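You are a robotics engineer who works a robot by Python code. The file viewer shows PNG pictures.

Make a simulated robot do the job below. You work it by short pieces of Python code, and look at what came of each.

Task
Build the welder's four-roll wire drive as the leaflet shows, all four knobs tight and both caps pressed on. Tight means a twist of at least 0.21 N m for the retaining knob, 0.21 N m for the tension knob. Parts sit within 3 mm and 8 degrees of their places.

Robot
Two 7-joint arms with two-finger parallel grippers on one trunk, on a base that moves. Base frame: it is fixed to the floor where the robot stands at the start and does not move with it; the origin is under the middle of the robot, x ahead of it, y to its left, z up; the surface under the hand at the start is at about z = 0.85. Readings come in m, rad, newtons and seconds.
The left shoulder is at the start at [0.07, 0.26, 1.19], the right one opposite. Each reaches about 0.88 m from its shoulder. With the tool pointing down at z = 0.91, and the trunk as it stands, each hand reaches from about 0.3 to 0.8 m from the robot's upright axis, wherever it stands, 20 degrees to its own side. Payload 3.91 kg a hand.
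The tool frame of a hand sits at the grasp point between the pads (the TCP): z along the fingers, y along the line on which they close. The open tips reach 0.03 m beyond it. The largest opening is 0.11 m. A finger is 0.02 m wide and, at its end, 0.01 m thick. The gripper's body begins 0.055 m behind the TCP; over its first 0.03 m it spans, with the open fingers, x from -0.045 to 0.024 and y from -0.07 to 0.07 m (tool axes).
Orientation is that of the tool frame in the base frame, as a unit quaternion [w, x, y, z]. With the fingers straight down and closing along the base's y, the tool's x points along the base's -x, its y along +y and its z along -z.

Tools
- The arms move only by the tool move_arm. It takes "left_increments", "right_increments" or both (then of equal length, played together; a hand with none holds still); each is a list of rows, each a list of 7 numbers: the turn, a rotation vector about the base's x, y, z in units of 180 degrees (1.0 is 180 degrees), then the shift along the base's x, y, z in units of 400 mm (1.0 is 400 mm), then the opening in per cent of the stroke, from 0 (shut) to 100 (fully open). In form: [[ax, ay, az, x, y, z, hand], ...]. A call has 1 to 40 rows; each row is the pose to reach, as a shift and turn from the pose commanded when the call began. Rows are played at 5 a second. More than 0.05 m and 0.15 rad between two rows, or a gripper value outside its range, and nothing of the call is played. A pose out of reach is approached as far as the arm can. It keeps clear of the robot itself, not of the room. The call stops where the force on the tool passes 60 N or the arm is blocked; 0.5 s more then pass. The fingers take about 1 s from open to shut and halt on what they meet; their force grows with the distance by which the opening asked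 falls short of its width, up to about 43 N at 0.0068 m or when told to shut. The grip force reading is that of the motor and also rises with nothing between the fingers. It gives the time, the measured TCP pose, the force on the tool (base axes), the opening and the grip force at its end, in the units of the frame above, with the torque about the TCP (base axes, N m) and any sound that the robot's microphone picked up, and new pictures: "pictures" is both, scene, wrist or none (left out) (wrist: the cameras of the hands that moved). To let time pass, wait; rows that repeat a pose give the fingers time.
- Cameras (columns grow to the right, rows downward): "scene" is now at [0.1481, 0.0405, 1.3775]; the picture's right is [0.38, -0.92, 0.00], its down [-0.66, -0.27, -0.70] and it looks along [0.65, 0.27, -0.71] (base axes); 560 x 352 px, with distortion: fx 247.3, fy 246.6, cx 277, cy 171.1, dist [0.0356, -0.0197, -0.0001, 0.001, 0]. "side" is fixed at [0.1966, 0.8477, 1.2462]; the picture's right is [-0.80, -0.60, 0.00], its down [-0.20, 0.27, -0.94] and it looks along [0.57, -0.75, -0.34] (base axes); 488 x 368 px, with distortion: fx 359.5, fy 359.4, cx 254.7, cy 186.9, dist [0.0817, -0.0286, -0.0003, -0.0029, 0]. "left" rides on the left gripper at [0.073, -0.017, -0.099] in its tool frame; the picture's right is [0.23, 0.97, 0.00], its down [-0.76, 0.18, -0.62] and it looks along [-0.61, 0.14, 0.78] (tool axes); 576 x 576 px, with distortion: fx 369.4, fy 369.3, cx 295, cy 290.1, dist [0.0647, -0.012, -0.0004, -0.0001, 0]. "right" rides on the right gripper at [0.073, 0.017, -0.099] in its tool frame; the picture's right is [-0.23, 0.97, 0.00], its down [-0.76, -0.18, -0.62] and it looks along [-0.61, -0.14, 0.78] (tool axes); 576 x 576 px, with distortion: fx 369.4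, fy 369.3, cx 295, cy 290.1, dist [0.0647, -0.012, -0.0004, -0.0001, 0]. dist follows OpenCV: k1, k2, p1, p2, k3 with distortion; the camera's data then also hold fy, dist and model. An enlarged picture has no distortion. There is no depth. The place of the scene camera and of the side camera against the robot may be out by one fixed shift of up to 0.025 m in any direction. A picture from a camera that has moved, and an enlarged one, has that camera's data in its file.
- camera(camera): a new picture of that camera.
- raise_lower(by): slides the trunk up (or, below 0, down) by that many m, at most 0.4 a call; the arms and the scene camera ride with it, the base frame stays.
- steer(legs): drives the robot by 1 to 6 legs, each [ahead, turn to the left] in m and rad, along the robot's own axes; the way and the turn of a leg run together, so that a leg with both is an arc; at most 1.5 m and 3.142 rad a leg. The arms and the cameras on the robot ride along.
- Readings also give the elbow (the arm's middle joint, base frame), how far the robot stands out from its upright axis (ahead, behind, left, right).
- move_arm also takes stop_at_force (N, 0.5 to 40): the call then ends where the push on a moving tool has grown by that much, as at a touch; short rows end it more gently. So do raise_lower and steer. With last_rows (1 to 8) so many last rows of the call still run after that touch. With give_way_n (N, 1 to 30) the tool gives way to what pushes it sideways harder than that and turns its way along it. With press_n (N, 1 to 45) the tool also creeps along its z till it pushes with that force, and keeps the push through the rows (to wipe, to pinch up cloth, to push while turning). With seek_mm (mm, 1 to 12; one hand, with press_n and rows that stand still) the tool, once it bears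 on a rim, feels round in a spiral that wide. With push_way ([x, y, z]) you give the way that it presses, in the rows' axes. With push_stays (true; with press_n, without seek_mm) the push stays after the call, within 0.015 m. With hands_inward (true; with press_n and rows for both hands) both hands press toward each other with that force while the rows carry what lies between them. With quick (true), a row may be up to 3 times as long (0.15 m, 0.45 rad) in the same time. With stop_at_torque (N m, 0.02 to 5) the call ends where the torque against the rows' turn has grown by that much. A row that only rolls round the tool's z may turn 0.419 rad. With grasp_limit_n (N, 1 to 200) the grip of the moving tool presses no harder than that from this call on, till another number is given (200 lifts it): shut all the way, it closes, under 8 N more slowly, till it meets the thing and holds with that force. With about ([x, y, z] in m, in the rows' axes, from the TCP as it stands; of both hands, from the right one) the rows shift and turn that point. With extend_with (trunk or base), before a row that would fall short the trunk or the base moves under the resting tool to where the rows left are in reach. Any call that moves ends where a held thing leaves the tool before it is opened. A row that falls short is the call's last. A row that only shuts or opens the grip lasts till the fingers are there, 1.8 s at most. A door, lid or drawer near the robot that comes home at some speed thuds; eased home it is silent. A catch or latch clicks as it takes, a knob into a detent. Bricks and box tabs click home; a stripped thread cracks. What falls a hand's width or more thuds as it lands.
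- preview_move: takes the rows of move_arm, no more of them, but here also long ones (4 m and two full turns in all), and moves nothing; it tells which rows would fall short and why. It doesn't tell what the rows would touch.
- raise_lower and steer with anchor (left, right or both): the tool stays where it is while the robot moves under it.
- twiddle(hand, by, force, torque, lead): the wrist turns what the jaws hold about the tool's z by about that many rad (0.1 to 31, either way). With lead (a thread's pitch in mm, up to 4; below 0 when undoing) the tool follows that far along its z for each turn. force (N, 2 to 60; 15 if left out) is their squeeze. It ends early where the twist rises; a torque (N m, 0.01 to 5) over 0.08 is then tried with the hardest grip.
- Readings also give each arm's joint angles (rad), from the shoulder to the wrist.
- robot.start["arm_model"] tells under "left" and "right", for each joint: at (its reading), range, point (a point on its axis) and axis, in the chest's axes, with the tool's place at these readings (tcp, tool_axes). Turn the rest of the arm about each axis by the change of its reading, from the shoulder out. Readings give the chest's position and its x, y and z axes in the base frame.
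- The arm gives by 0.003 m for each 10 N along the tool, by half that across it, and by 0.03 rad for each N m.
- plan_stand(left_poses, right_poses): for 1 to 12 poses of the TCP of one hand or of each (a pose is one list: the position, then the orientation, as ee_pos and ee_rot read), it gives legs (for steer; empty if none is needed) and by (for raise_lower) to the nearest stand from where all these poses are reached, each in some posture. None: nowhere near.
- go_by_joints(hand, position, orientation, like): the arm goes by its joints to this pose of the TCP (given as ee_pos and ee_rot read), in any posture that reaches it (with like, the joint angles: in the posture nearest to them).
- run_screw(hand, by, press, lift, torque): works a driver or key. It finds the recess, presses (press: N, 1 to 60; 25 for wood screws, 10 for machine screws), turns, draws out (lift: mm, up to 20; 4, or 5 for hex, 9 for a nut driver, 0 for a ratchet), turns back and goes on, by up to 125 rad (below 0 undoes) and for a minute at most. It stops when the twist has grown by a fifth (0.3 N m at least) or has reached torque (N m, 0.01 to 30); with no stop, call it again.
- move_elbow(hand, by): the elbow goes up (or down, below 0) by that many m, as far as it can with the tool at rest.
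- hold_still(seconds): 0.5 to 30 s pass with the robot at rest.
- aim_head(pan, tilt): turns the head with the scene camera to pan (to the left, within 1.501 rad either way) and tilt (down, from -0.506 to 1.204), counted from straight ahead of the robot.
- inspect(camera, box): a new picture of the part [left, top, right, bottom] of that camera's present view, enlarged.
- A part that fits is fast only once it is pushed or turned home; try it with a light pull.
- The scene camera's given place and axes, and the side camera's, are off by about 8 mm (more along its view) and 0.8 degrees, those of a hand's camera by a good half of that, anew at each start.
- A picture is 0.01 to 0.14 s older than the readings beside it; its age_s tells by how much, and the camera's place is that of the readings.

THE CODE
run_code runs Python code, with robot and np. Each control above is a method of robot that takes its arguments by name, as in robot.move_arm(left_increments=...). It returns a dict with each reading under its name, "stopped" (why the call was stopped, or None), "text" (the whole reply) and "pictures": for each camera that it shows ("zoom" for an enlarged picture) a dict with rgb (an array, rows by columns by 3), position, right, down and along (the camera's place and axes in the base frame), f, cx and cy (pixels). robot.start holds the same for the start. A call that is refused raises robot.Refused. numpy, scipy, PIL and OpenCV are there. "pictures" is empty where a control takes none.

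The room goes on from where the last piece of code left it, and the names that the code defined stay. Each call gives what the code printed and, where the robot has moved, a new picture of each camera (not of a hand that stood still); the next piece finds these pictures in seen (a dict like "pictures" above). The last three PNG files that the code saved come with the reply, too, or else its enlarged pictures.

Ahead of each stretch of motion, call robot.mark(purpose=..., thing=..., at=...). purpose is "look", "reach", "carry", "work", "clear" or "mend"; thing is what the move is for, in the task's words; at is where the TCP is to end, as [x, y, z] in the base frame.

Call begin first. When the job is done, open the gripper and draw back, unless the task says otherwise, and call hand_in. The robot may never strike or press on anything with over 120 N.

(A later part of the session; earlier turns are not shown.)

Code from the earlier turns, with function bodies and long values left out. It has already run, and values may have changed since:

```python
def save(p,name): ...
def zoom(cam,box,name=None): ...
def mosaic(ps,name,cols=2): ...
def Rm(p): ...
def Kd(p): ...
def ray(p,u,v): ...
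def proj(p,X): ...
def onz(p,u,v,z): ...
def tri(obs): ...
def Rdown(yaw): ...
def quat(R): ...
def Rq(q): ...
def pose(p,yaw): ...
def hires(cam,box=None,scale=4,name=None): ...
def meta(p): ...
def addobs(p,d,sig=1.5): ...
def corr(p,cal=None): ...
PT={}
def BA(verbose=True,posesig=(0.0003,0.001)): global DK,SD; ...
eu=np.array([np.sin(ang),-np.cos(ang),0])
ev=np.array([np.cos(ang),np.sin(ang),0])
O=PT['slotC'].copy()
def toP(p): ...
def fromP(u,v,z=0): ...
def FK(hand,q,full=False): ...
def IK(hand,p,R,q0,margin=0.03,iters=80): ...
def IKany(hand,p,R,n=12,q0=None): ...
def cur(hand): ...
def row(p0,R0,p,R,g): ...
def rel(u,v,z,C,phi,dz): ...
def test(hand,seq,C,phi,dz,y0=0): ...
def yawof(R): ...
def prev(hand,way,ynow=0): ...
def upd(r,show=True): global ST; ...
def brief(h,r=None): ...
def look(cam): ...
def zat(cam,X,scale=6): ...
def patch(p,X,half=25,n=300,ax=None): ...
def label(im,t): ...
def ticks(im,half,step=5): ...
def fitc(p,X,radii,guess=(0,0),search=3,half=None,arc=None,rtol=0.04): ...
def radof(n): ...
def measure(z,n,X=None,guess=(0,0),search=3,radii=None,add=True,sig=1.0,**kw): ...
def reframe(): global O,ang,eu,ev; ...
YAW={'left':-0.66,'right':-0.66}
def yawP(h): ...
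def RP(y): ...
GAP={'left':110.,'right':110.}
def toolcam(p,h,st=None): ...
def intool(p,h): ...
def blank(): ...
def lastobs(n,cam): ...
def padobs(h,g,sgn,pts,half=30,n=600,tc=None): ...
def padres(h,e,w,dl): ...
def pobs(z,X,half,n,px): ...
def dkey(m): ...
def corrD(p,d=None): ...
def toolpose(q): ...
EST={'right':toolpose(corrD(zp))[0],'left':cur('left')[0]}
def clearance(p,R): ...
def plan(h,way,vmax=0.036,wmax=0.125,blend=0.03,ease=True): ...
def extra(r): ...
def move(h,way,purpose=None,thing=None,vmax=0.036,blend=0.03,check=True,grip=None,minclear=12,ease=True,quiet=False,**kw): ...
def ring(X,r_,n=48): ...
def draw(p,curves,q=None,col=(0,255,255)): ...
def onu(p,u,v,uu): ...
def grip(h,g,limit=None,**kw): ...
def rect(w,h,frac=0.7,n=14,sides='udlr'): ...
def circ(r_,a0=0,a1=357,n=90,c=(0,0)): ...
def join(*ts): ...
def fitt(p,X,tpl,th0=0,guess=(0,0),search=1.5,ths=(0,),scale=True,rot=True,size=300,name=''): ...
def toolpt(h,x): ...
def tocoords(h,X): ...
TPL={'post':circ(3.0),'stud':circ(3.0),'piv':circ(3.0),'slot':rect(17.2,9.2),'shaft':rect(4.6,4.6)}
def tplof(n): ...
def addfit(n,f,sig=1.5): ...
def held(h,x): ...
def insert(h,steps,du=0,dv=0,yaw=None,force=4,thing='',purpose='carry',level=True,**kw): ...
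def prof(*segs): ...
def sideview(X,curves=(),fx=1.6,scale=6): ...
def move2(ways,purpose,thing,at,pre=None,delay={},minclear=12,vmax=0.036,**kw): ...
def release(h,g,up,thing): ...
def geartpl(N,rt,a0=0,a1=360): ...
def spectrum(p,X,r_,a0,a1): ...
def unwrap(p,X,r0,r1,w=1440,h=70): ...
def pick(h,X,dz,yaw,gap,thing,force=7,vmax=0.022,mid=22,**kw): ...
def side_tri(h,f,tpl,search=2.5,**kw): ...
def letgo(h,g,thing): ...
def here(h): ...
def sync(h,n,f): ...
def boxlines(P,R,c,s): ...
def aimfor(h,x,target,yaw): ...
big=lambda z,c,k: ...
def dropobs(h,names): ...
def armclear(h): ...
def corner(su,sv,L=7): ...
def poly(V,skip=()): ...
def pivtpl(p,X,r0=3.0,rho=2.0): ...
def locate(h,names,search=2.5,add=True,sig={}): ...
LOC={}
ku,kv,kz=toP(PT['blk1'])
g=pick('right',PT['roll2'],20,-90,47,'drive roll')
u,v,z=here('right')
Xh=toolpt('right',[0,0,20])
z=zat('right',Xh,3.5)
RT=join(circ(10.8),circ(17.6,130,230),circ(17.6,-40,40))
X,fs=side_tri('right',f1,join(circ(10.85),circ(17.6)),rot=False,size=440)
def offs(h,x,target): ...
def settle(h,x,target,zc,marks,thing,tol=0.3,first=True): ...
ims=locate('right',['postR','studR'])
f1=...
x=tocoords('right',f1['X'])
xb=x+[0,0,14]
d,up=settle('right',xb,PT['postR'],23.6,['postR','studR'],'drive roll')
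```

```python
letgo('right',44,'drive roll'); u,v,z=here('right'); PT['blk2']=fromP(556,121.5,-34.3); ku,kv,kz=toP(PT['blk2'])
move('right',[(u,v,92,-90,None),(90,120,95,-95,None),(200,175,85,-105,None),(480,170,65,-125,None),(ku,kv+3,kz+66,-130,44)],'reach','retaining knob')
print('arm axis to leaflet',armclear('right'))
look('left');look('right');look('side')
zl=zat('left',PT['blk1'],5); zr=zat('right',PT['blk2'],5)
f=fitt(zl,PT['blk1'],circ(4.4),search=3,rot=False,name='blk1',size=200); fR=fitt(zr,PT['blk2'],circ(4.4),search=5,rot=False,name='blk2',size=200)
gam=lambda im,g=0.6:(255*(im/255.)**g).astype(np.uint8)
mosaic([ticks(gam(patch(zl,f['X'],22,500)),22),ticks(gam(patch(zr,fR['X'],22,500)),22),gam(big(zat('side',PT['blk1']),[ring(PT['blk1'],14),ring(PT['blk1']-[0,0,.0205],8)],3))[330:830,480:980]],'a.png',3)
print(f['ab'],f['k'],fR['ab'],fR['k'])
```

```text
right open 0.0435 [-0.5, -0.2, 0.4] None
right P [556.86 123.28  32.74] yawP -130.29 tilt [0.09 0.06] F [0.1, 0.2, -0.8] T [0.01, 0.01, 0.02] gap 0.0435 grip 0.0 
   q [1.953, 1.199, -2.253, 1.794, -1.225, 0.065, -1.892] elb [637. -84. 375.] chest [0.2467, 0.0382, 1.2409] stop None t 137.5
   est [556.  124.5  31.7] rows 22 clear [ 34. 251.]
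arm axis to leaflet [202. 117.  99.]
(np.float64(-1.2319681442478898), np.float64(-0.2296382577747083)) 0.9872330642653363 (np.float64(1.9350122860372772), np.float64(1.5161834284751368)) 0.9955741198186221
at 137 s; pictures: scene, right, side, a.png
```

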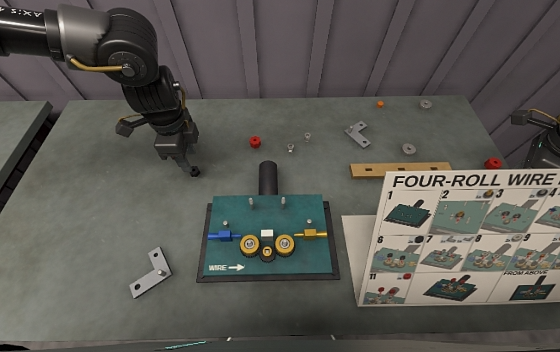

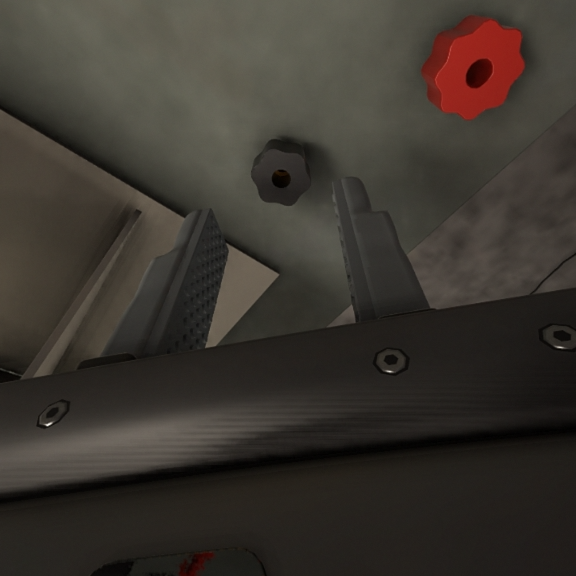

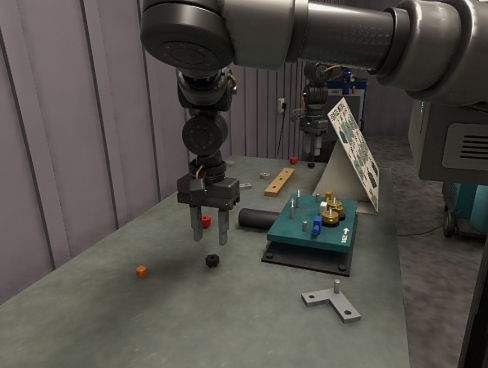

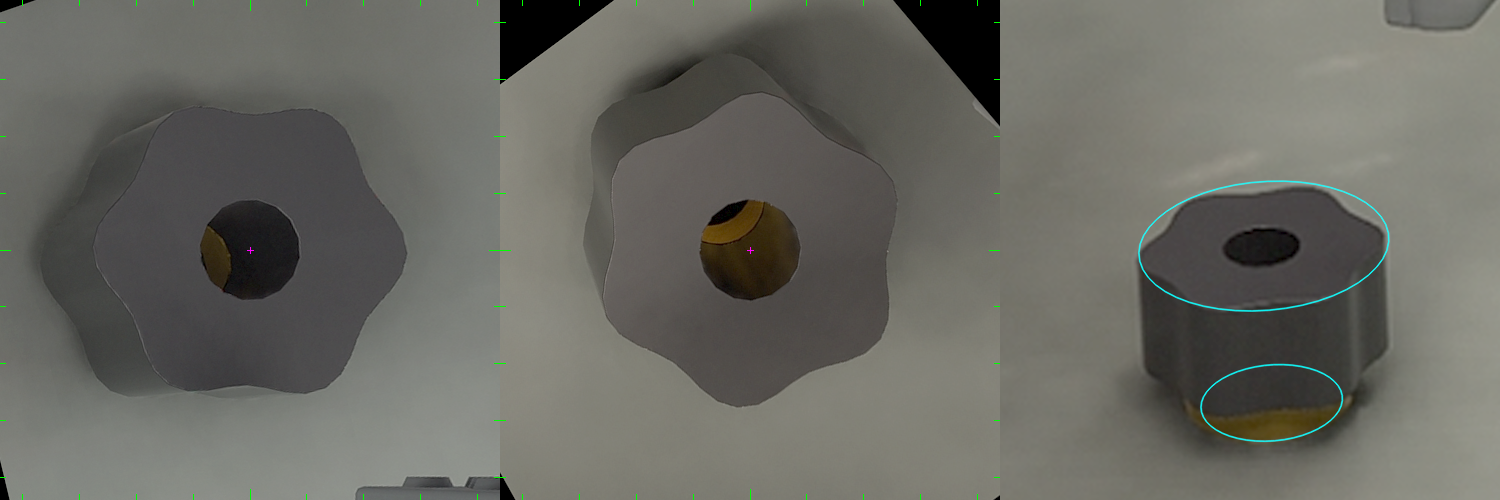

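```python
addfit('blk1',f,2); sync('left','blk1',f); sync('right','blk2',fR)
g=pick('left',PT['blk1'],20,-91,35,'retaining knob'); assert 22<g<28
u,v,z=here('left')
move('left',[(u+3,v-5,40,-91,None),(-125,95,100,-90,None),(-42,-12,100,-90,None),(-34,-19,83,-90,None)],'carry','retaining knob')
ims=locate('left',['arrow','pivL','studL'])
def knobtpl(N,R,dr,a0=0,a1=360,n=120):
    t=np.radians(np.linspace(a0,a1,n)); r_=R-dr*(1-np.cos(N*t))/2; d=-dr*N*np.sin(N*t)/2
    c,s=np.cos(t),np.sin(t); M=np.c_[r_*c+d*s,r_*s-d*c]; return np.c_[r_*c,r_*s],M/np.linalg.norm(M,axis=1)[:,None]
Xh=toolpt('left',[0,0,20]); z=zat('left',Xh,4); f1=fitt(z,Xh,circ(4.4),rot=False,search=2,name='knob',size=330); x=tocoords('left',f1['X'])
f2=fitt(z,f1['X'],join(knobtpl(6,13.85,1.9,135,225),knobtpl(6,13.85,1.9,-40,40)),search=0.3,name='lobes',size=330)
print(x,held('left',x),held('left',x+[0,0,20]),toP(PT['postL']))
X,fs=side_tri('left',f1,circ(4.4),rot=False,size=330)
mosaic(ims,'a.png',7); mosaic([f1['im'],f2['im'],fs['im'],sideview(fromP(-34,-19,40),fx=1.6)[120:450,220:550]],'b.png',4)
```

```text
sync [-193.9   196.79   31.52]
sync [555.55 120.94  33.24]
left gap 0.0274 grip 8.7 F [-0.2, 0.5, 0.6] stop None
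left P [-35.45 -19.26  83.64] yawP -89.89 tilt [-0.13 -0.19] F [0.2, 0.0, -0.2] T [0.01, -0.02, 0.0] gap 0.0274 grip 8.4 
   q [1.868, -0.019, -1.841, 2.494, -1.168, -0.037, 2.48] elb [-188.  133.  441.] chest [0.2484, 0.0392, 1.2441] stop None t 143.3
   est [-34. -19.  83.] rows 12 clear [164. 251.]
left tool [-35.31 -19.33  83.71] was [-34. -19.  83.] yaw -89.82 tilt [ 0.02 -0.27] d [ 0.3 -0.5  0.1  0.1 -0.2  0.2] res px {'arrow': [0.0, -0.0], 'pivL': [-4.0, 2.0], 'studL': [1.0, -0.0]}
[ 0.1303 -0.2657 19.9993] [-35.3424 -19.5877  63.7061] [-35.2465 -19.5803  43.7063] [-34.0292 -18.9899  37.4995]
tri [-34.93 -19.48  63.06] [np.float64(0.0), np.float64(0.0)] in tool [-0.28 -0.16 20.64]
at 143 s; pictures: scene, left, side, a.png, b.png
```

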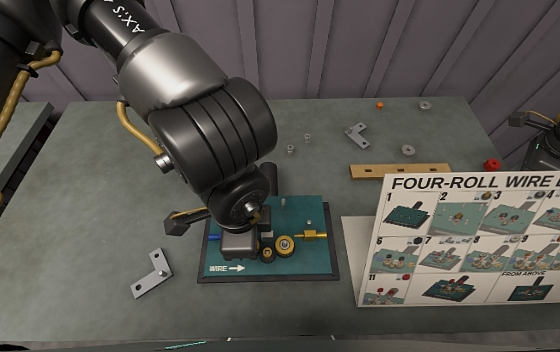

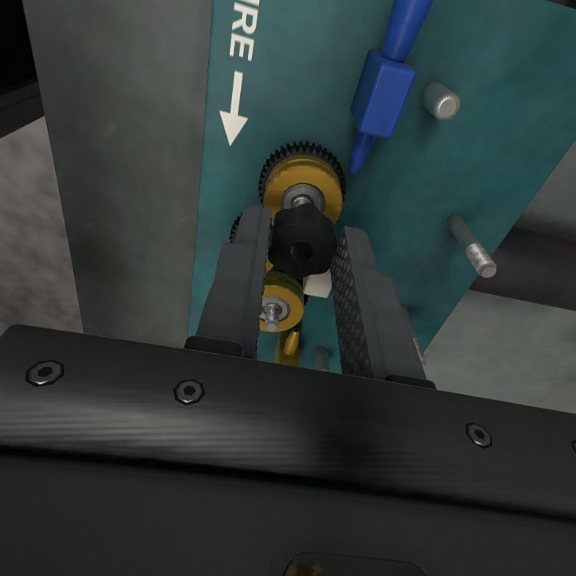

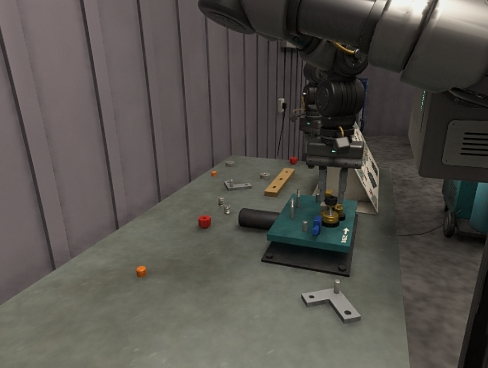

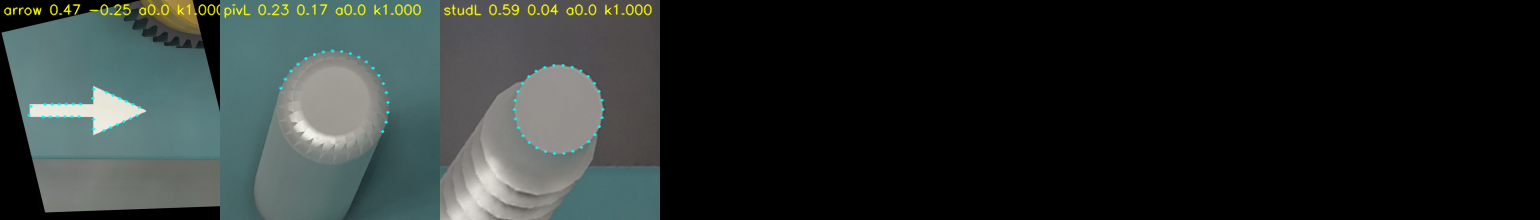

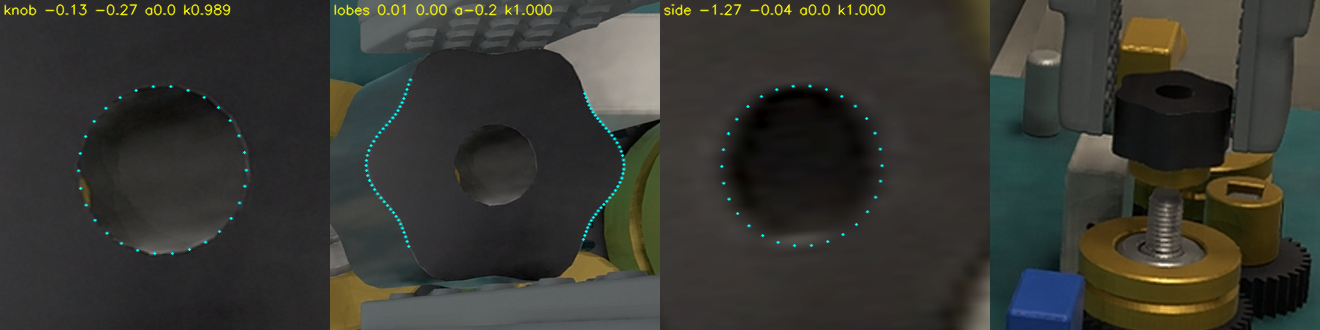

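```python
xb=np.array([-0.15,-0.2,40.5])
d,up=settle('left',xb,PT['postL'],37.5,['arrow','pivL','studL'],'retaining knob')
insert('left',prof((up+4,1),(up+14,1.25)),du=d[0]*0.7,dv=d[1]*0.7,thing='retaining knob',force=4,level=False)
ims=locate('left',['arrow','pivL','studL']); print(held('left',xb))
mosaic([sideview(fromP(-34,-19,40),fx=2.5)[200:700,350:850],zat('left',toolpt('left',[0,0,22]),4.5)],'b.png',2)
```

```text
off [0.93 0.52] above rim 5.7
left tool [-33.57 -18.8   80.01] was [-34.37 -18.81  79.2 ] yaw -89.81 tilt [ 0.03 -0.27] d [-0.4 -0.1 -0.1  0.   0.1 -0. ] res px {'arrow': [0.0, -1.0], 'pivL': [-3.0, 2.0], 'studL': [1.0, -0.0]}
off [-0.8  -0.01] above rim 2.0
left tool [-34.24 -19.02  78.97] was [-34.37 -18.81  79.61] yaw -89.85 tilt [ 0.05 -0.35] d [ 0.2 -0.4 -0.   0.  -0.1 -0.1] res px {'arrow': [0.0, -1.0], 'pivL': [-3.0, 2.0], 'studL': [1.0, 0.0]}
final off [-0.18  0.2 ] above rim 1.0
left P [-34.63 -19.32  68.54] yawP -89.89 tilt [-0.16 -0.03] F [-0.5, 0.7, 0.0] T [0.02, 0.04, 0.01] gap 0.0274 grip 8.5 
   q [1.826, -0.028, -1.871, 2.478, -1.178, -0.08, 2.464] elb [-185.  138.  423.] chest [0.2482, 0.0391, 1.2441] stop stopped in row 11 (left hand): the force on the tool changed by as much as was asked; the commanded pose now lies on the row's line, as far along as the tool got t 147.1
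   est [-34.37 -18.88  68.54]
   >> ["stopped in row 11 (left hand): the force on the tool changed by as much as was asked; the commanded pose now lies on the row's line, as far along as the tool got"]
left tool [-35.13 -19.21  68.73] was [-34.37 -18.88  68.54] yaw -89.84 tilt [-0.05 -0.22] d [-1.2  0.3  0.5  0.2  0.   0.3] res px {'arrow': [-0.0, -0.0], 'pivL': [-4.0, 2.0], 'studL': [1.0, -0.0]}
[-34.8223 -19.4436  28.2274]
at 147 s; pictures: scene, left, side, b.png
```

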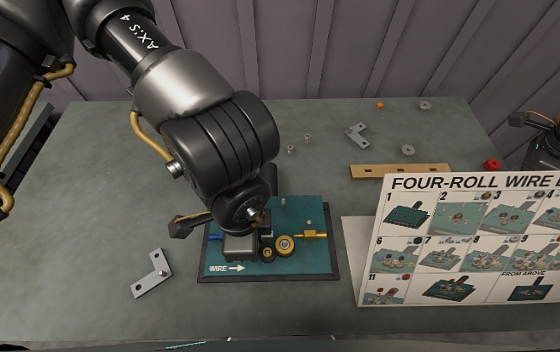

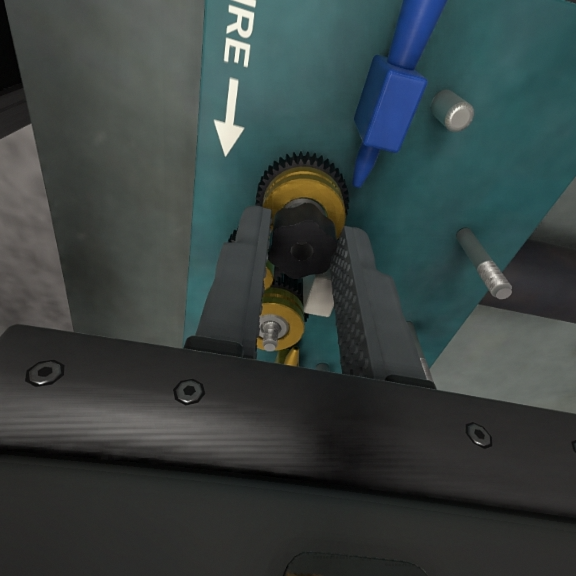

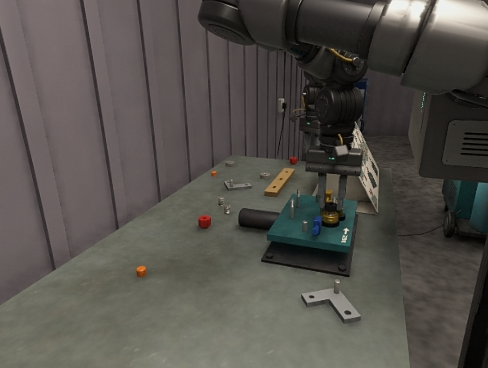

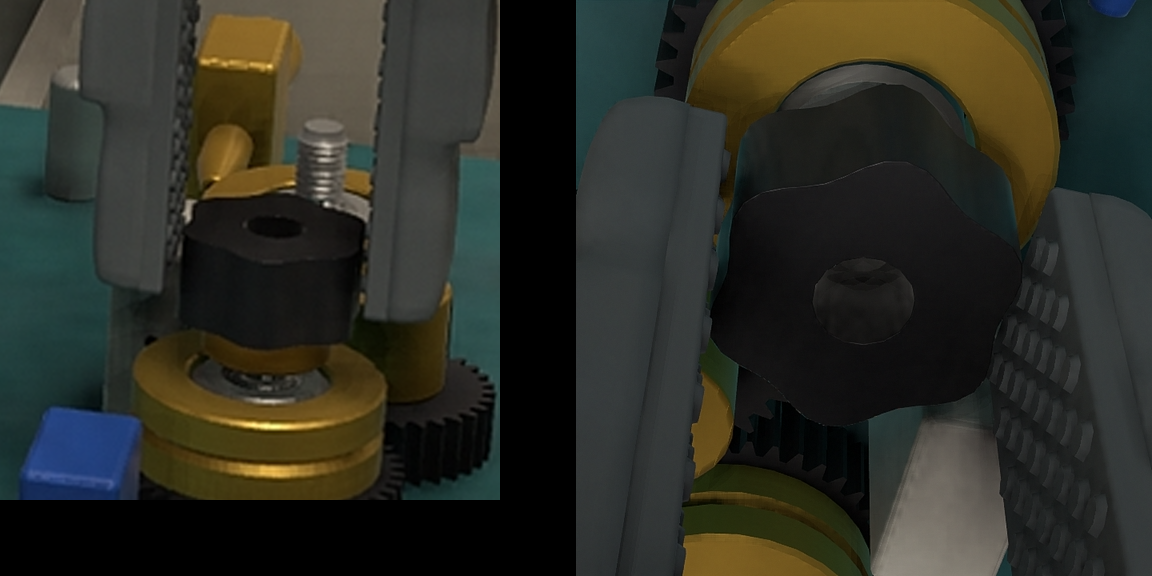

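```python
def knobz(target,z0,r_=4.4,name=''):
    """height of a knob's top on its post, from the hole seen by the side camera"""
    look('side'); X=np.r_[target[:2],O[2]+z0/1000]; z=zat('side',X); f=fitt(z,X,circ(r_),search=7,rot=False,scale=False,name=name,size=260)
    o,w=ray(corrD(z),*proj(corr(z),f['X'])[0]); t=(target[:2]-o[:2])@w[:2]/(w[:2]@w[:2]); P=toP(o+t*w); print('knob top',P.round(2)); return P[2],f['im']
z0,im0=knobz(PT['postL'],48)
robot.mark(purpose='work',thing='retaining knob',at=[float(a) for a in EST['left']-[0,0,0.00125]])
r=upd(robot.twiddle(hand='left',by=6.28,force=15,lead=1.25,torque=0.3)); brief('left'); extra(r)
z1,im1=knobz(PT['postL'],47)
mosaic([im0,im1,sideview(fromP(-34,-19,40),fx=1.6)[120:450,220:550]],'b.png',3)
```

```text
knob top [-34.   -19.33  47.49]
left P [-33.58 -19.67  67.24] yawP 90.59 tilt [-0.09  0.07] F [-0.3, -0.2, -0.6] T [-0.01, 0.01, -0.02] gap 0.0423 grip 0.0 
   q [1.637, 0.009, -1.669, 2.485, -1.456, -0.037, -0.649] elb [-196.  148.  361.] chest [0.2484, 0.0391, 1.2441] stop None t 164.6
   >> ['left_mean force: [-0.13, 0.26, 0.39]', 'right_mean force: [-0.05, -0.32, -0.3]', 'fingers rolled: 6.283', 'strokes: 3']
knob top [-33.99 -19.37  46.22]
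at 165 s; pictures: scene, left, side, b.png
```

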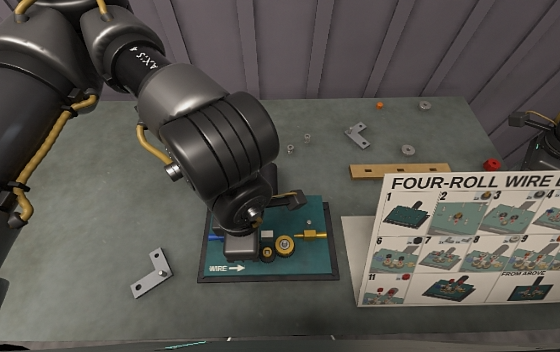

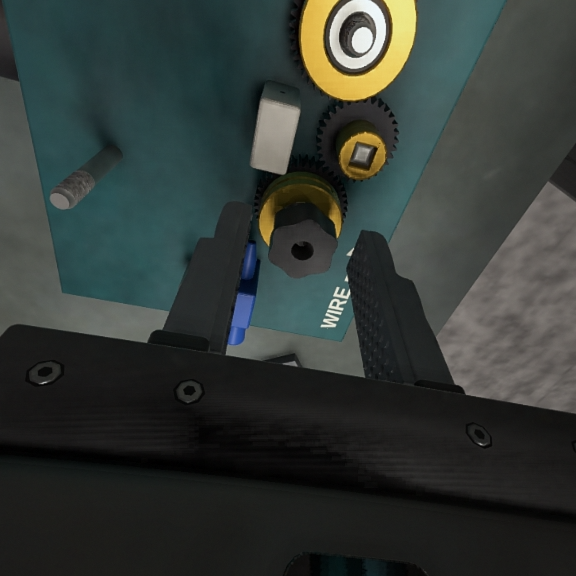

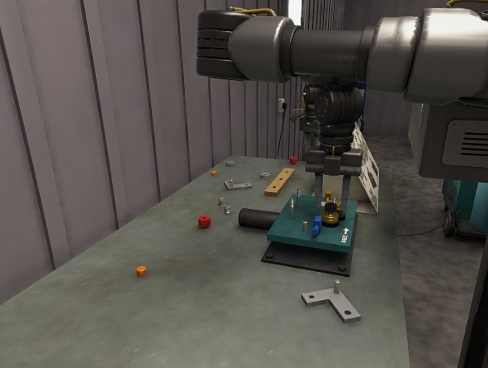

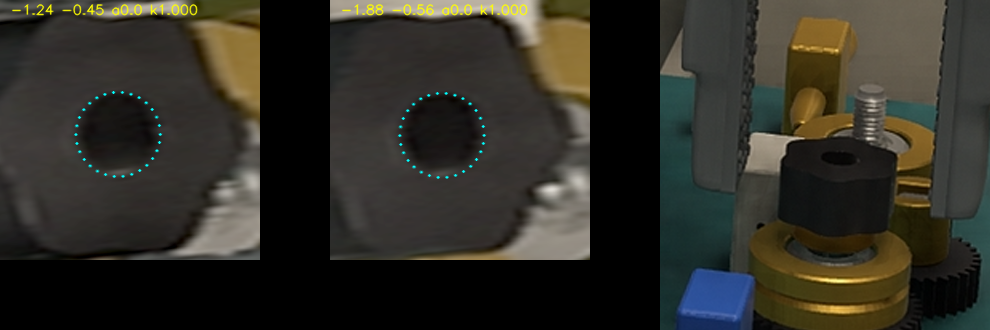

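```python
YAW['left']=-269.4
robot.mark(purpose='work',thing='retaining knob',at=[float(a) for a in fromP(-34,-19,64)])
r=upd(robot.twiddle(hand='left',by=22,force=15,lead=1.25,torque=0.3)); brief('left'); extra(r); print([l for l in r['text'].split('\n') if 'allow' in l])
z1,im1=knobz(PT['postL'],44)
mosaic([im1,sideview(fromP(-34,-19,40),fx=1.6)[120:450,220:550]],'b.png',3)
```

```text
left P [-34.85 -19.67  63.74] yawP 83.24 tilt [-0.44  0.36] F [-0.8, 0.6, -1.0] T [-0.01, 0.01, 0.01] gap 0.0422 grip 0.0 
   q [1.609, 0.017, -1.656, 2.48, -1.478, -0.04, -0.792] elb [-199.  149.  354.] chest [0.2483, 0.0391, 1.2441] stop the twist at the wrist rose to the torque asked for t 228.9
   >> ['left_mean force: [0.13, -0.01, 0.02]', 'right_mean force: [0.05, 0.01, -0.09]', 'fingers rolled: 12.305', 'strokes: 8']
[]
knob top [-34.   -19.33  43.77]
at 229 s; pictures: scene, left, side, b.png
```

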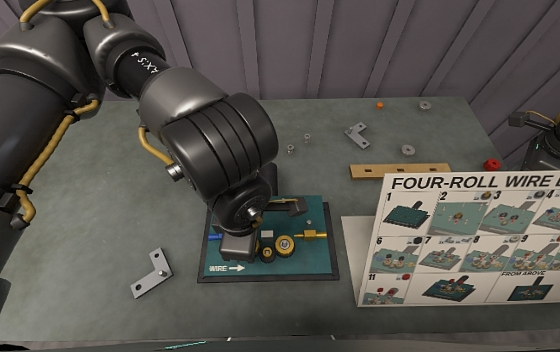

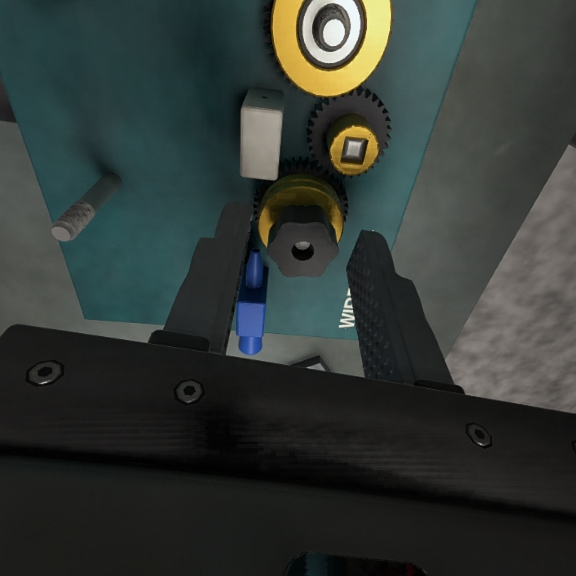

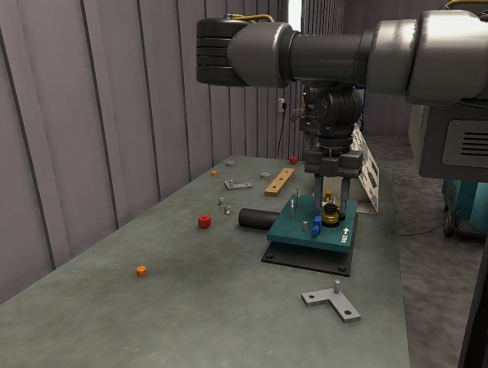

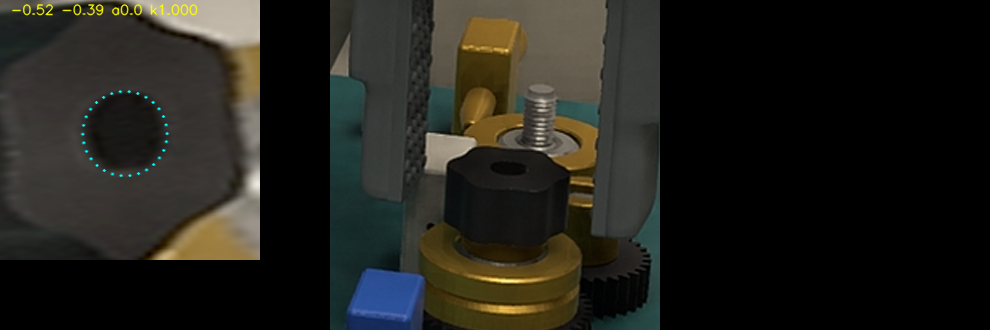

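```python
YAW['left']=-276.8; EST['left']=cur('left')[0]; GAP['left']=42.2; u,v,z=here('left')
move('left',[(u,v,100,-270,None),(-130,80,110,-205,38),(-250,95,95,-146,36)],'clear','retaining knob')
g=pick('right',PT['blk2'],20,-124,36,'retaining knob'); assert 24<g<29
u,v,z=here('right')
move('right',[(u,v+3,35,-124,None),(480,170,70,-120,None),(200,175,95,-100,None),(80,110,104,-92,None),(36,-10,102,-90,None),(34,-19,82,-90,None)],'carry','retaining knob')
ims=locate('right',['studR','pivR','cFR'],sig={'cFR':2})
Xh=toolpt('right',[0,0,20]); z=zat('right',Xh,4); f1=fitt(z,Xh,circ(4.4),rot=False,search=2.5,name='knob',size=330); x=tocoords('right',f1['X'])
print(x,held('right',x),held('right',x+[0,0,20]),toP(PT['postR']))
X,fs=side_tri('right',f1,circ(4.4),rot=False,size=330)
mosaic(ims,'a.png',7); mosaic([f1['im'],fs['im'],sideview(fromP(34,-19,40),fx=1.6)[120:450,220:550]],'b.png',4)
```

```text
left P [-249.19   95.1    95.84] yawP -146.22 tilt [-0.1  -0.05] F [0.4, -0.6, -0.8] T [0.0, 0.0, 0.02] gap 0.0361 grip 0.1 
   q [1.951, 0.764, -2.037, 2.346, -1.241, 0.059, 0.557] elb [-469.   49.  436.] chest [0.2469, 0.0394, 1.2451] stop None t 233.5
   est [-250.   95.   95.] rows 21 clear [ 99. 307.]
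right gap 0.0274 grip 5.1 F [1.1, 0.2, 0.7] stop None
right P [ 35.11 -15.8   81.04] yawP -89.89 tilt [-0.21  0.29] F [0.4, 0.9, -0.1] T [0.02, 0.02, 0.01] gap 0.0274 grip 5.2 
   q [1.857, -0.152, -1.778, 2.299, -1.196, 0.056, -0.723] elb [206. 122. 431.] chest [0.2467, 0.0385, 1.2394] stop None t 240.9
   est [ 34. -19.  82.] rows 22 clear [ 31. 257.]
right tool [ 36.04 -15.87  80.96] was [ 34. -19.  82.] yaw -89.86 tilt [-0.26 -0.31] d [ 0.9 -1.1  0.  -0.1 -0.3  0.3] res px {'studR': [0.0, -0.0], 'pivR': [-6.0, -1.0], 'cFR': [2.0, 1.0]}
[-1.0109 -0.1095 20.0061] [ 37.162  -16.0694  60.9643] [ 37.2709 -16.1599  40.9648] [ 34.1041 -19.0314  37.5561]
tri [ 36.59 -16.09  62.12] [np.float64(0.2), np.float64(0.2)] in tool [-0.45 -0.14 18.85]
at 241 s; pictures: scene, right, left, side, a.png, b.png
```

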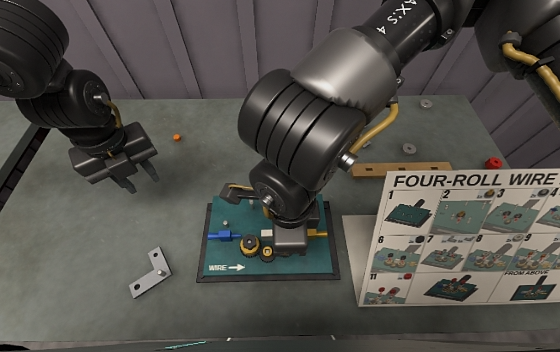

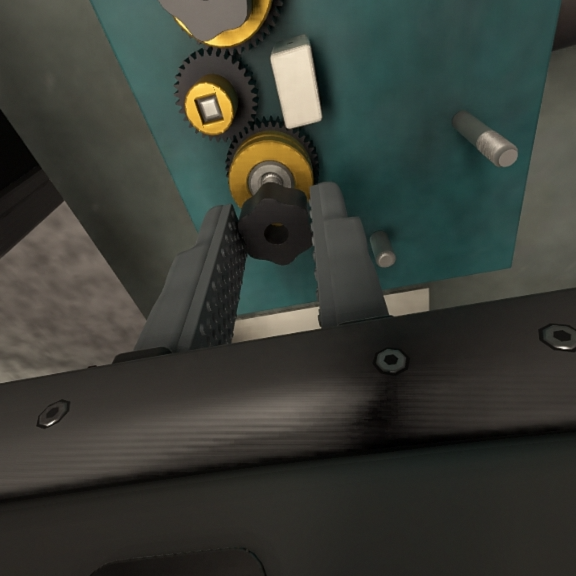

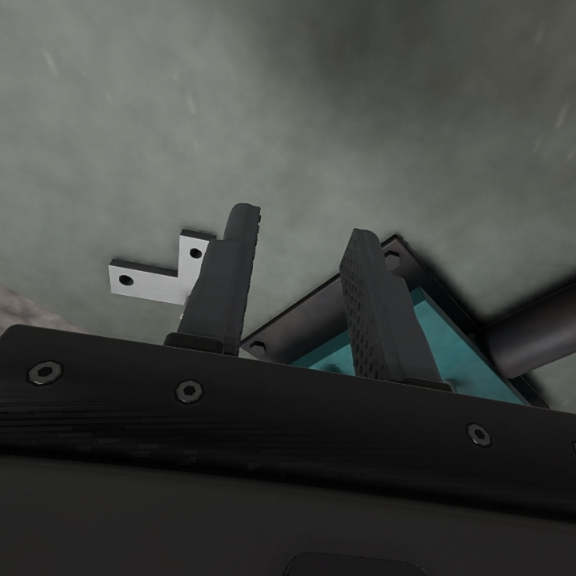

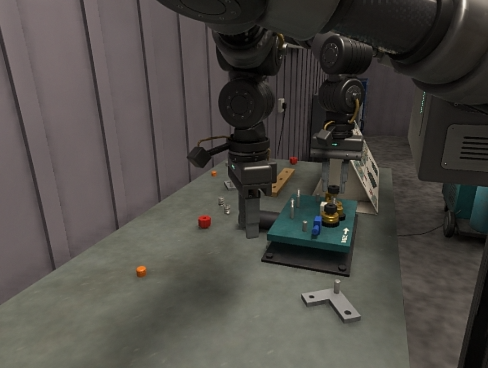

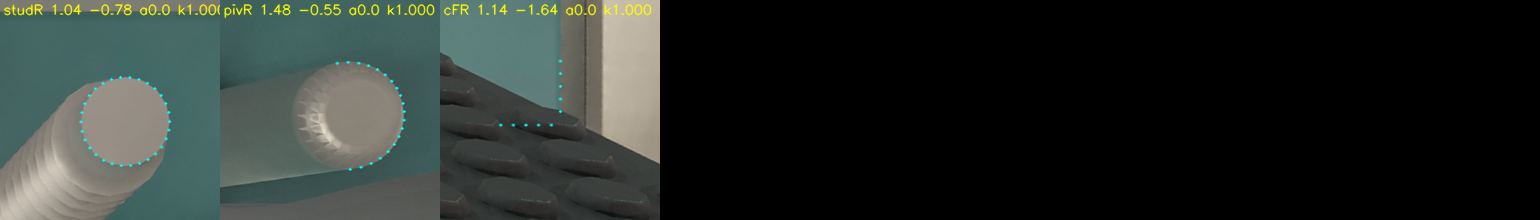

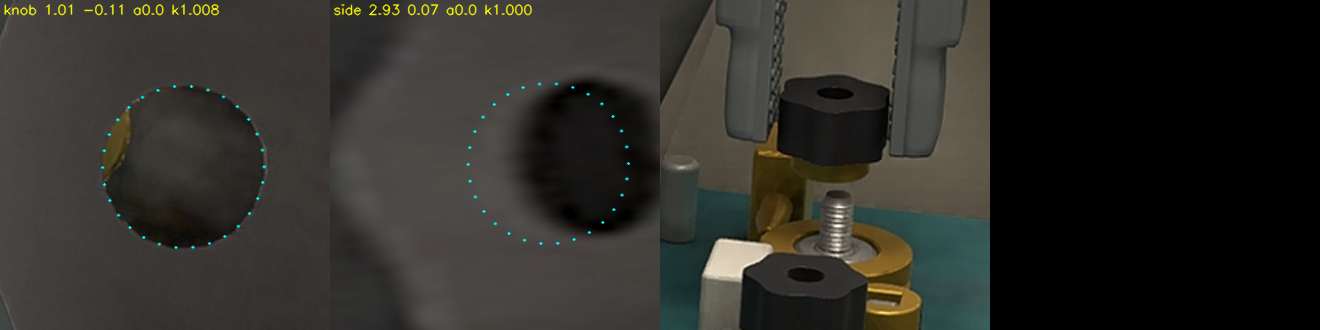

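```python
PT['wtop']=fromP(0,0,31.5); TPL['wtop']=rect(23.2,13.3)
ims=locate('right',['studR','cBR','wtop'],sig={'cBR':2,'wtop':4},add=False)
X,fs=side_tri('right',f1,circ(4.3),search=7,rot=False,size=220)
mosaic(ims+[fs['im']],'a.png',4)
```

```text
right tool [ 35.65 -16.27  81.82] was [ 36.04 -15.87  80.96] yaw -89.88 tilt [-0.3  -0.28] d [ 0.5 -0.8 -0.8 -0.5  0.6  0.6] res px {'studR': [1.0, -0.0], 'cBR': [-3.0, -1.0], 'wtop': [-3.0, 6.0]}
tri [ 35.93 -16.25  63.33] [np.float64(0.0), np.float64(0.0)] in tool [-0.19  0.12 18.5 ]
at 241 s; pictures: a.png
```

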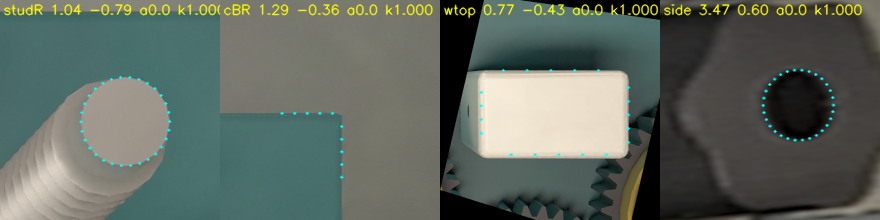

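```python
xb=np.array([-0.2,0.05,38.5])
d,up=settle('right',xb,PT['postR'],37.5,['studR','cBR','pivR'],'retaining knob')
insert('right',prof((up+3,1),(up+7.5,2.2),(up+12,1)),du=d[0]*0.7,dv=d[1]*0.7,thing='retaining knob',force=4,level=False)
ims=locate('right',['studR','cBR','pivR']); print(held('right',xb)); z0,im0=knobz(PT['postR'],48)
mosaic([sideview(fromP(34,-19,40),fx=2)[200:600,300:700],im0],'b.png',2)
```

```text
off [-1.94 -2.6 ] above rim 5.8
right tool [ 32.89 -19.35  76.94] was [ 33.72 -18.88  77.2 ] yaw -89.92 tilt [-0.42 -0.19] d [ 0.1 -0.4  0.2 -0.2  0.7 -0.4] res px {'studR': [0.0, 0.0], 'cBR': [-1.0, 0.0], 'pivR': [-0.0, -3.0]}
off [0.89 0.55] above rim 0.9
right tool [ 33.64 -18.54  76.55] was [ 33.78 -18.8   76.54] yaw -89.88 tilt [-0.32 -0.12] d [-0.8  0.1 -0.9  0.1  1.3 -0.7] res px {'studR': [1.0, -0.0], 'cBR': [-1.0, 1.0], 'pivR': [-1.0, -2.0]}
final off [ 0.18 -0.33] above rim 0.6
right P [ 34.06 -19.25  65.24] yawP -89.89 tilt [-0.31  0.36] F [-0.1, 0.0, -0.3] T [0.01, 0.04, 0.0] gap 0.0274 grip 5.0 
   q [1.82, -0.171, -1.806, 2.285, -1.197, 0.016, -0.726] elb [201. 125. 417.] chest [0.2464, 0.0383, 1.2393] stop stopped in row 10 (right hand): the force on the tool changed by as much as was asked; the commanded pose now lies on the row's line, as far along as the tool got t 244.6
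   est [ 33.77 -18.77  65.24]
   >> ["stopped in row 10 (right hand): the force on the tool changed by as much as was asked; the commanded pose now lies on the row's line, as far along as the tool got"]
right tool [ 33.44 -19.08  66.63] was [ 33.77 -18.77  65.24] yaw -89.85 tilt [-0.42 -0.16] d [ 0.6 -0.3 -1.  -0.3  1.3 -0.7] res px {'studR': [1.0, 0.0], 'cBR': [-2.0, 0.0], 'pivR': [-1.0, -2.0]}
[ 33.7477 -19.31    28.1343]
knob top [ 34.11 -19.05  47.42]
at 245 s; pictures: scene, right, side, b.png
```

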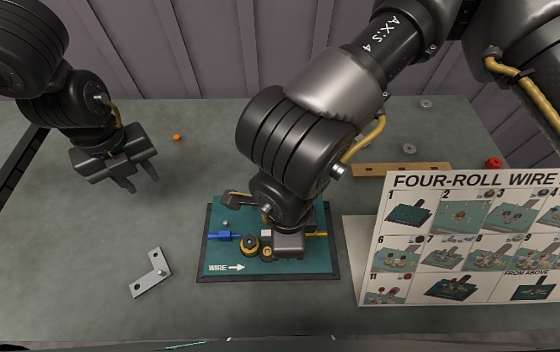

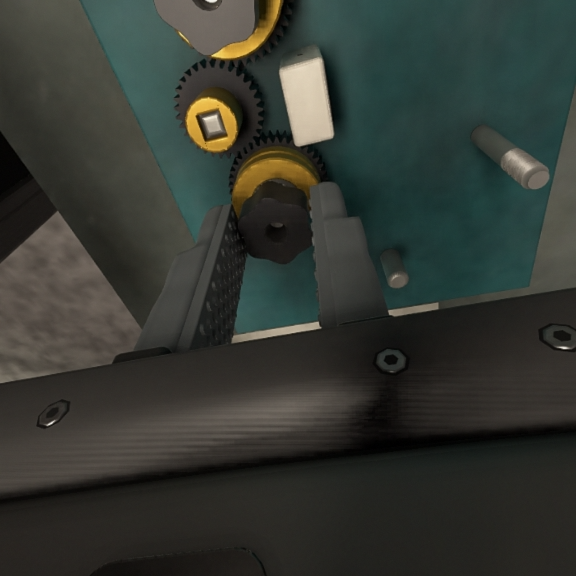

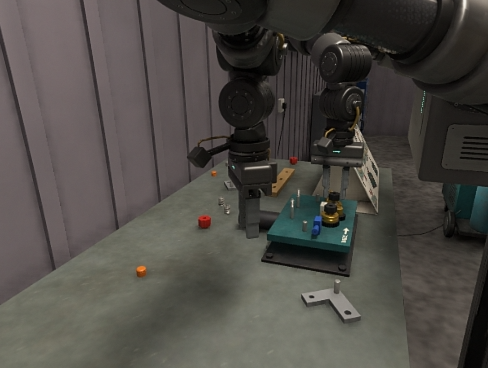

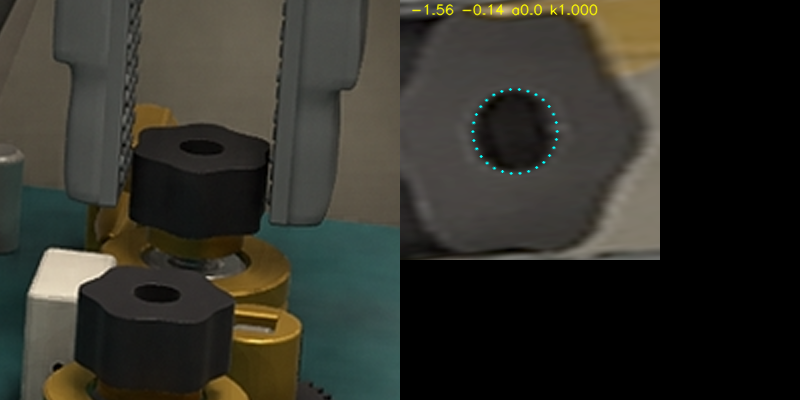

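```python
print([np.round(clearance(EST['right'],RP(y))[0]) for y in range(-30,-331,-30)])
robot.mark(purpose='work',thing='retaining knob',at=[float(a) for a in fromP(34,-19,64.5)])
r=upd(robot.twiddle(hand='right',by=24,force=15,lead=0.7,torque=0.3)); brief('right'); extra(r)
z1,im1=knobz(PT['postR'],44)
mosaic([im1,sideview(fromP(34,-19,40),fx=1.6)[120:450,220:550]],'b.png',3)
```

```text
[np.float64(57.0), np.float64(73.0), np.float64(97.0), np.float64(68.0), np.float64(57.0), np.float64(70.0), np.float64(59.0), np.float64(26.0), np.float64(32.0), np.float64(37.0), np.float64(66.0)]
right P [ 33.2  -18.96  62.34] yawP 79.74 tilt [-0.11  0.4 ] F [-0.2, -0.2, 0.1] T [-0.04, 0.02, 0.01] gap 0.0426 grip 0.2 
   q [1.637, -0.143, -1.648, 2.281, -1.457, -0.002, 2.588] elb [212. 133. 359.] chest [0.2481, 0.0381, 1.2371] stop None t 304.9
   >> ['left_mean force: [0.02, -0.09, -0.26]', 'right_mean force: [-0.02, -0.23, -0.14]', 'fingers rolled: 19.024', 'strokes: 7']
knob top [ 34.12 -19.19  43.72]
at 305 s; pictures: scene, right, side, b.png
```

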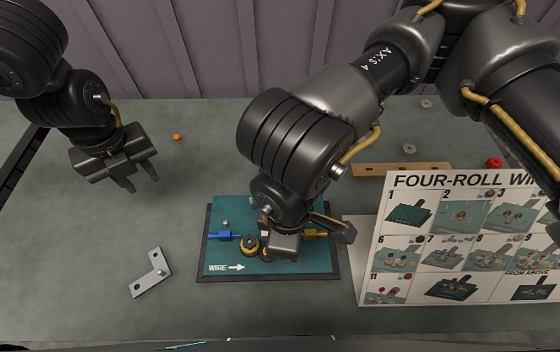

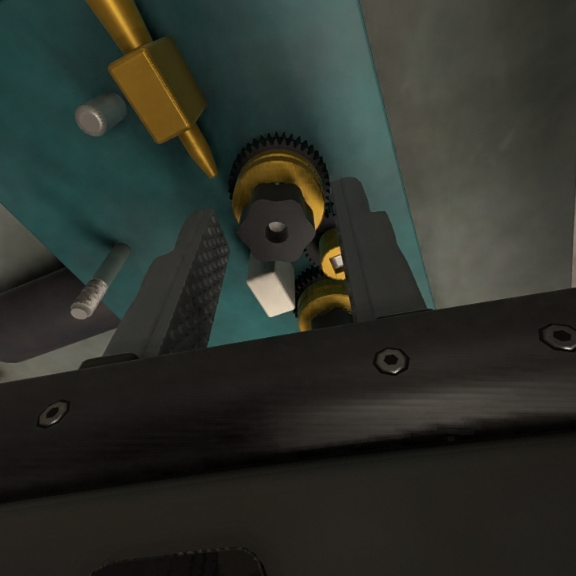

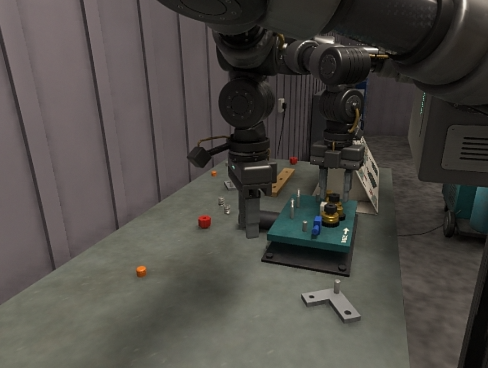

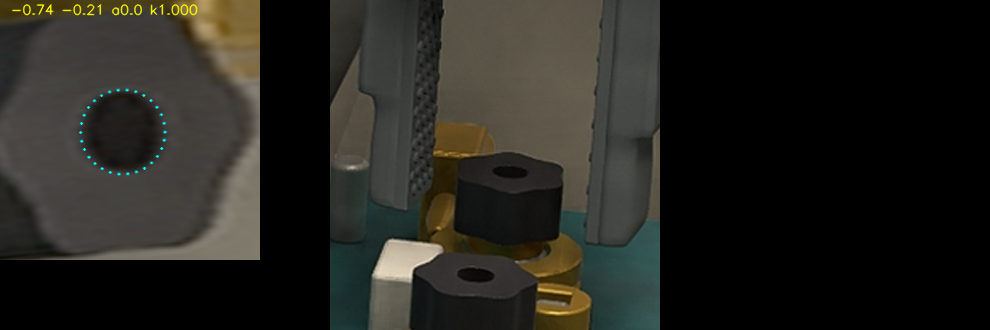

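```python
YAW['right']=-280.3; EST['right']=cur('right')[0]; GAP['right']=42.6
ims=locate('right',['studR','pivR'],add=False); print([l for l in r['text'].split('\n')][-8:])
mosaic(ims,'a.png')
```

```text
right tool [ 34.09 -18.65  62.18] was [ 33.2  -18.96  62.34] yaw 79.78 tilt [-0.38  0.  ] d [ 0.4  0.5 -0.8  0.4  0.2 -0.6] res px {'studR': [-1.0, 0.0], 'pivR': [4.0, -0.0]}
['trunk travel left (down, up): [-0.749, 0.191]', 'robot x, y, heading: [0.2454, 0.0367, 0.317]', 'stands out: [0.513, 0.284, 0.58, 0.324]', 'chest position: [0.2481, 0.0381, 1.2371]', 'chest axes: [[0.9512, 0.3085, -0.0001], [-0.3085, 0.9512, -0.0001], [0.0001, 0.0002, 1.0]]', 'head pan, tilt: [0.0, 1.0]', 'fingers rolled: 19.024', 'strokes: 7']
at 305 s; pictures: a.png
```

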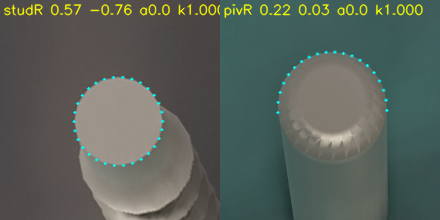

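```python
robot.mark(purpose='work',thing='retaining knob',at=[float(a) for a in fromP(34,-19,64.2)])
upd(robot.move_arm(right_increments=[[0,0,0,0,0,2.2/400,42.6/1.1]]))
r=upd(robot.twiddle(hand='right',by=3,force=15,lead=1.25,torque=0.3)); brief('right'); extra(r)
z1,im1=knobz(PT['postR'],44)
look('scene'); Xa=fromP(-243,-48,-44.7); za=zat('scene',Xa,3.5)
mosaic([im1,ticks(patch(za,Xa,60,720),60)],'b.png',2)
```

```text
right P [ 33.49 -19.06  63.14] yawP 88.14 tilt [-0.    0.57] F [0.0, 0.6, 0.6] T [0.02, 0.0, 0.02] gap 0.0418 grip 0.1 
   q [1.635, -0.14, -1.632, 2.285, -1.468, 0.005, 2.443] elb [212. 134. 353.] chest [0.2481, 0.0385, 1.236] stop None t 329.8
   >> ['left_mean force: [0.1, 0.01, 0.0]', 'right_mean force: [-0.22, -0.18, 0.04]', 'fingers rolled: 3.002', 'strokes: 3']
knob top [ 34.11 -19.15  43.67]
at 330 s; pictures: scene, right, side, b.png
```

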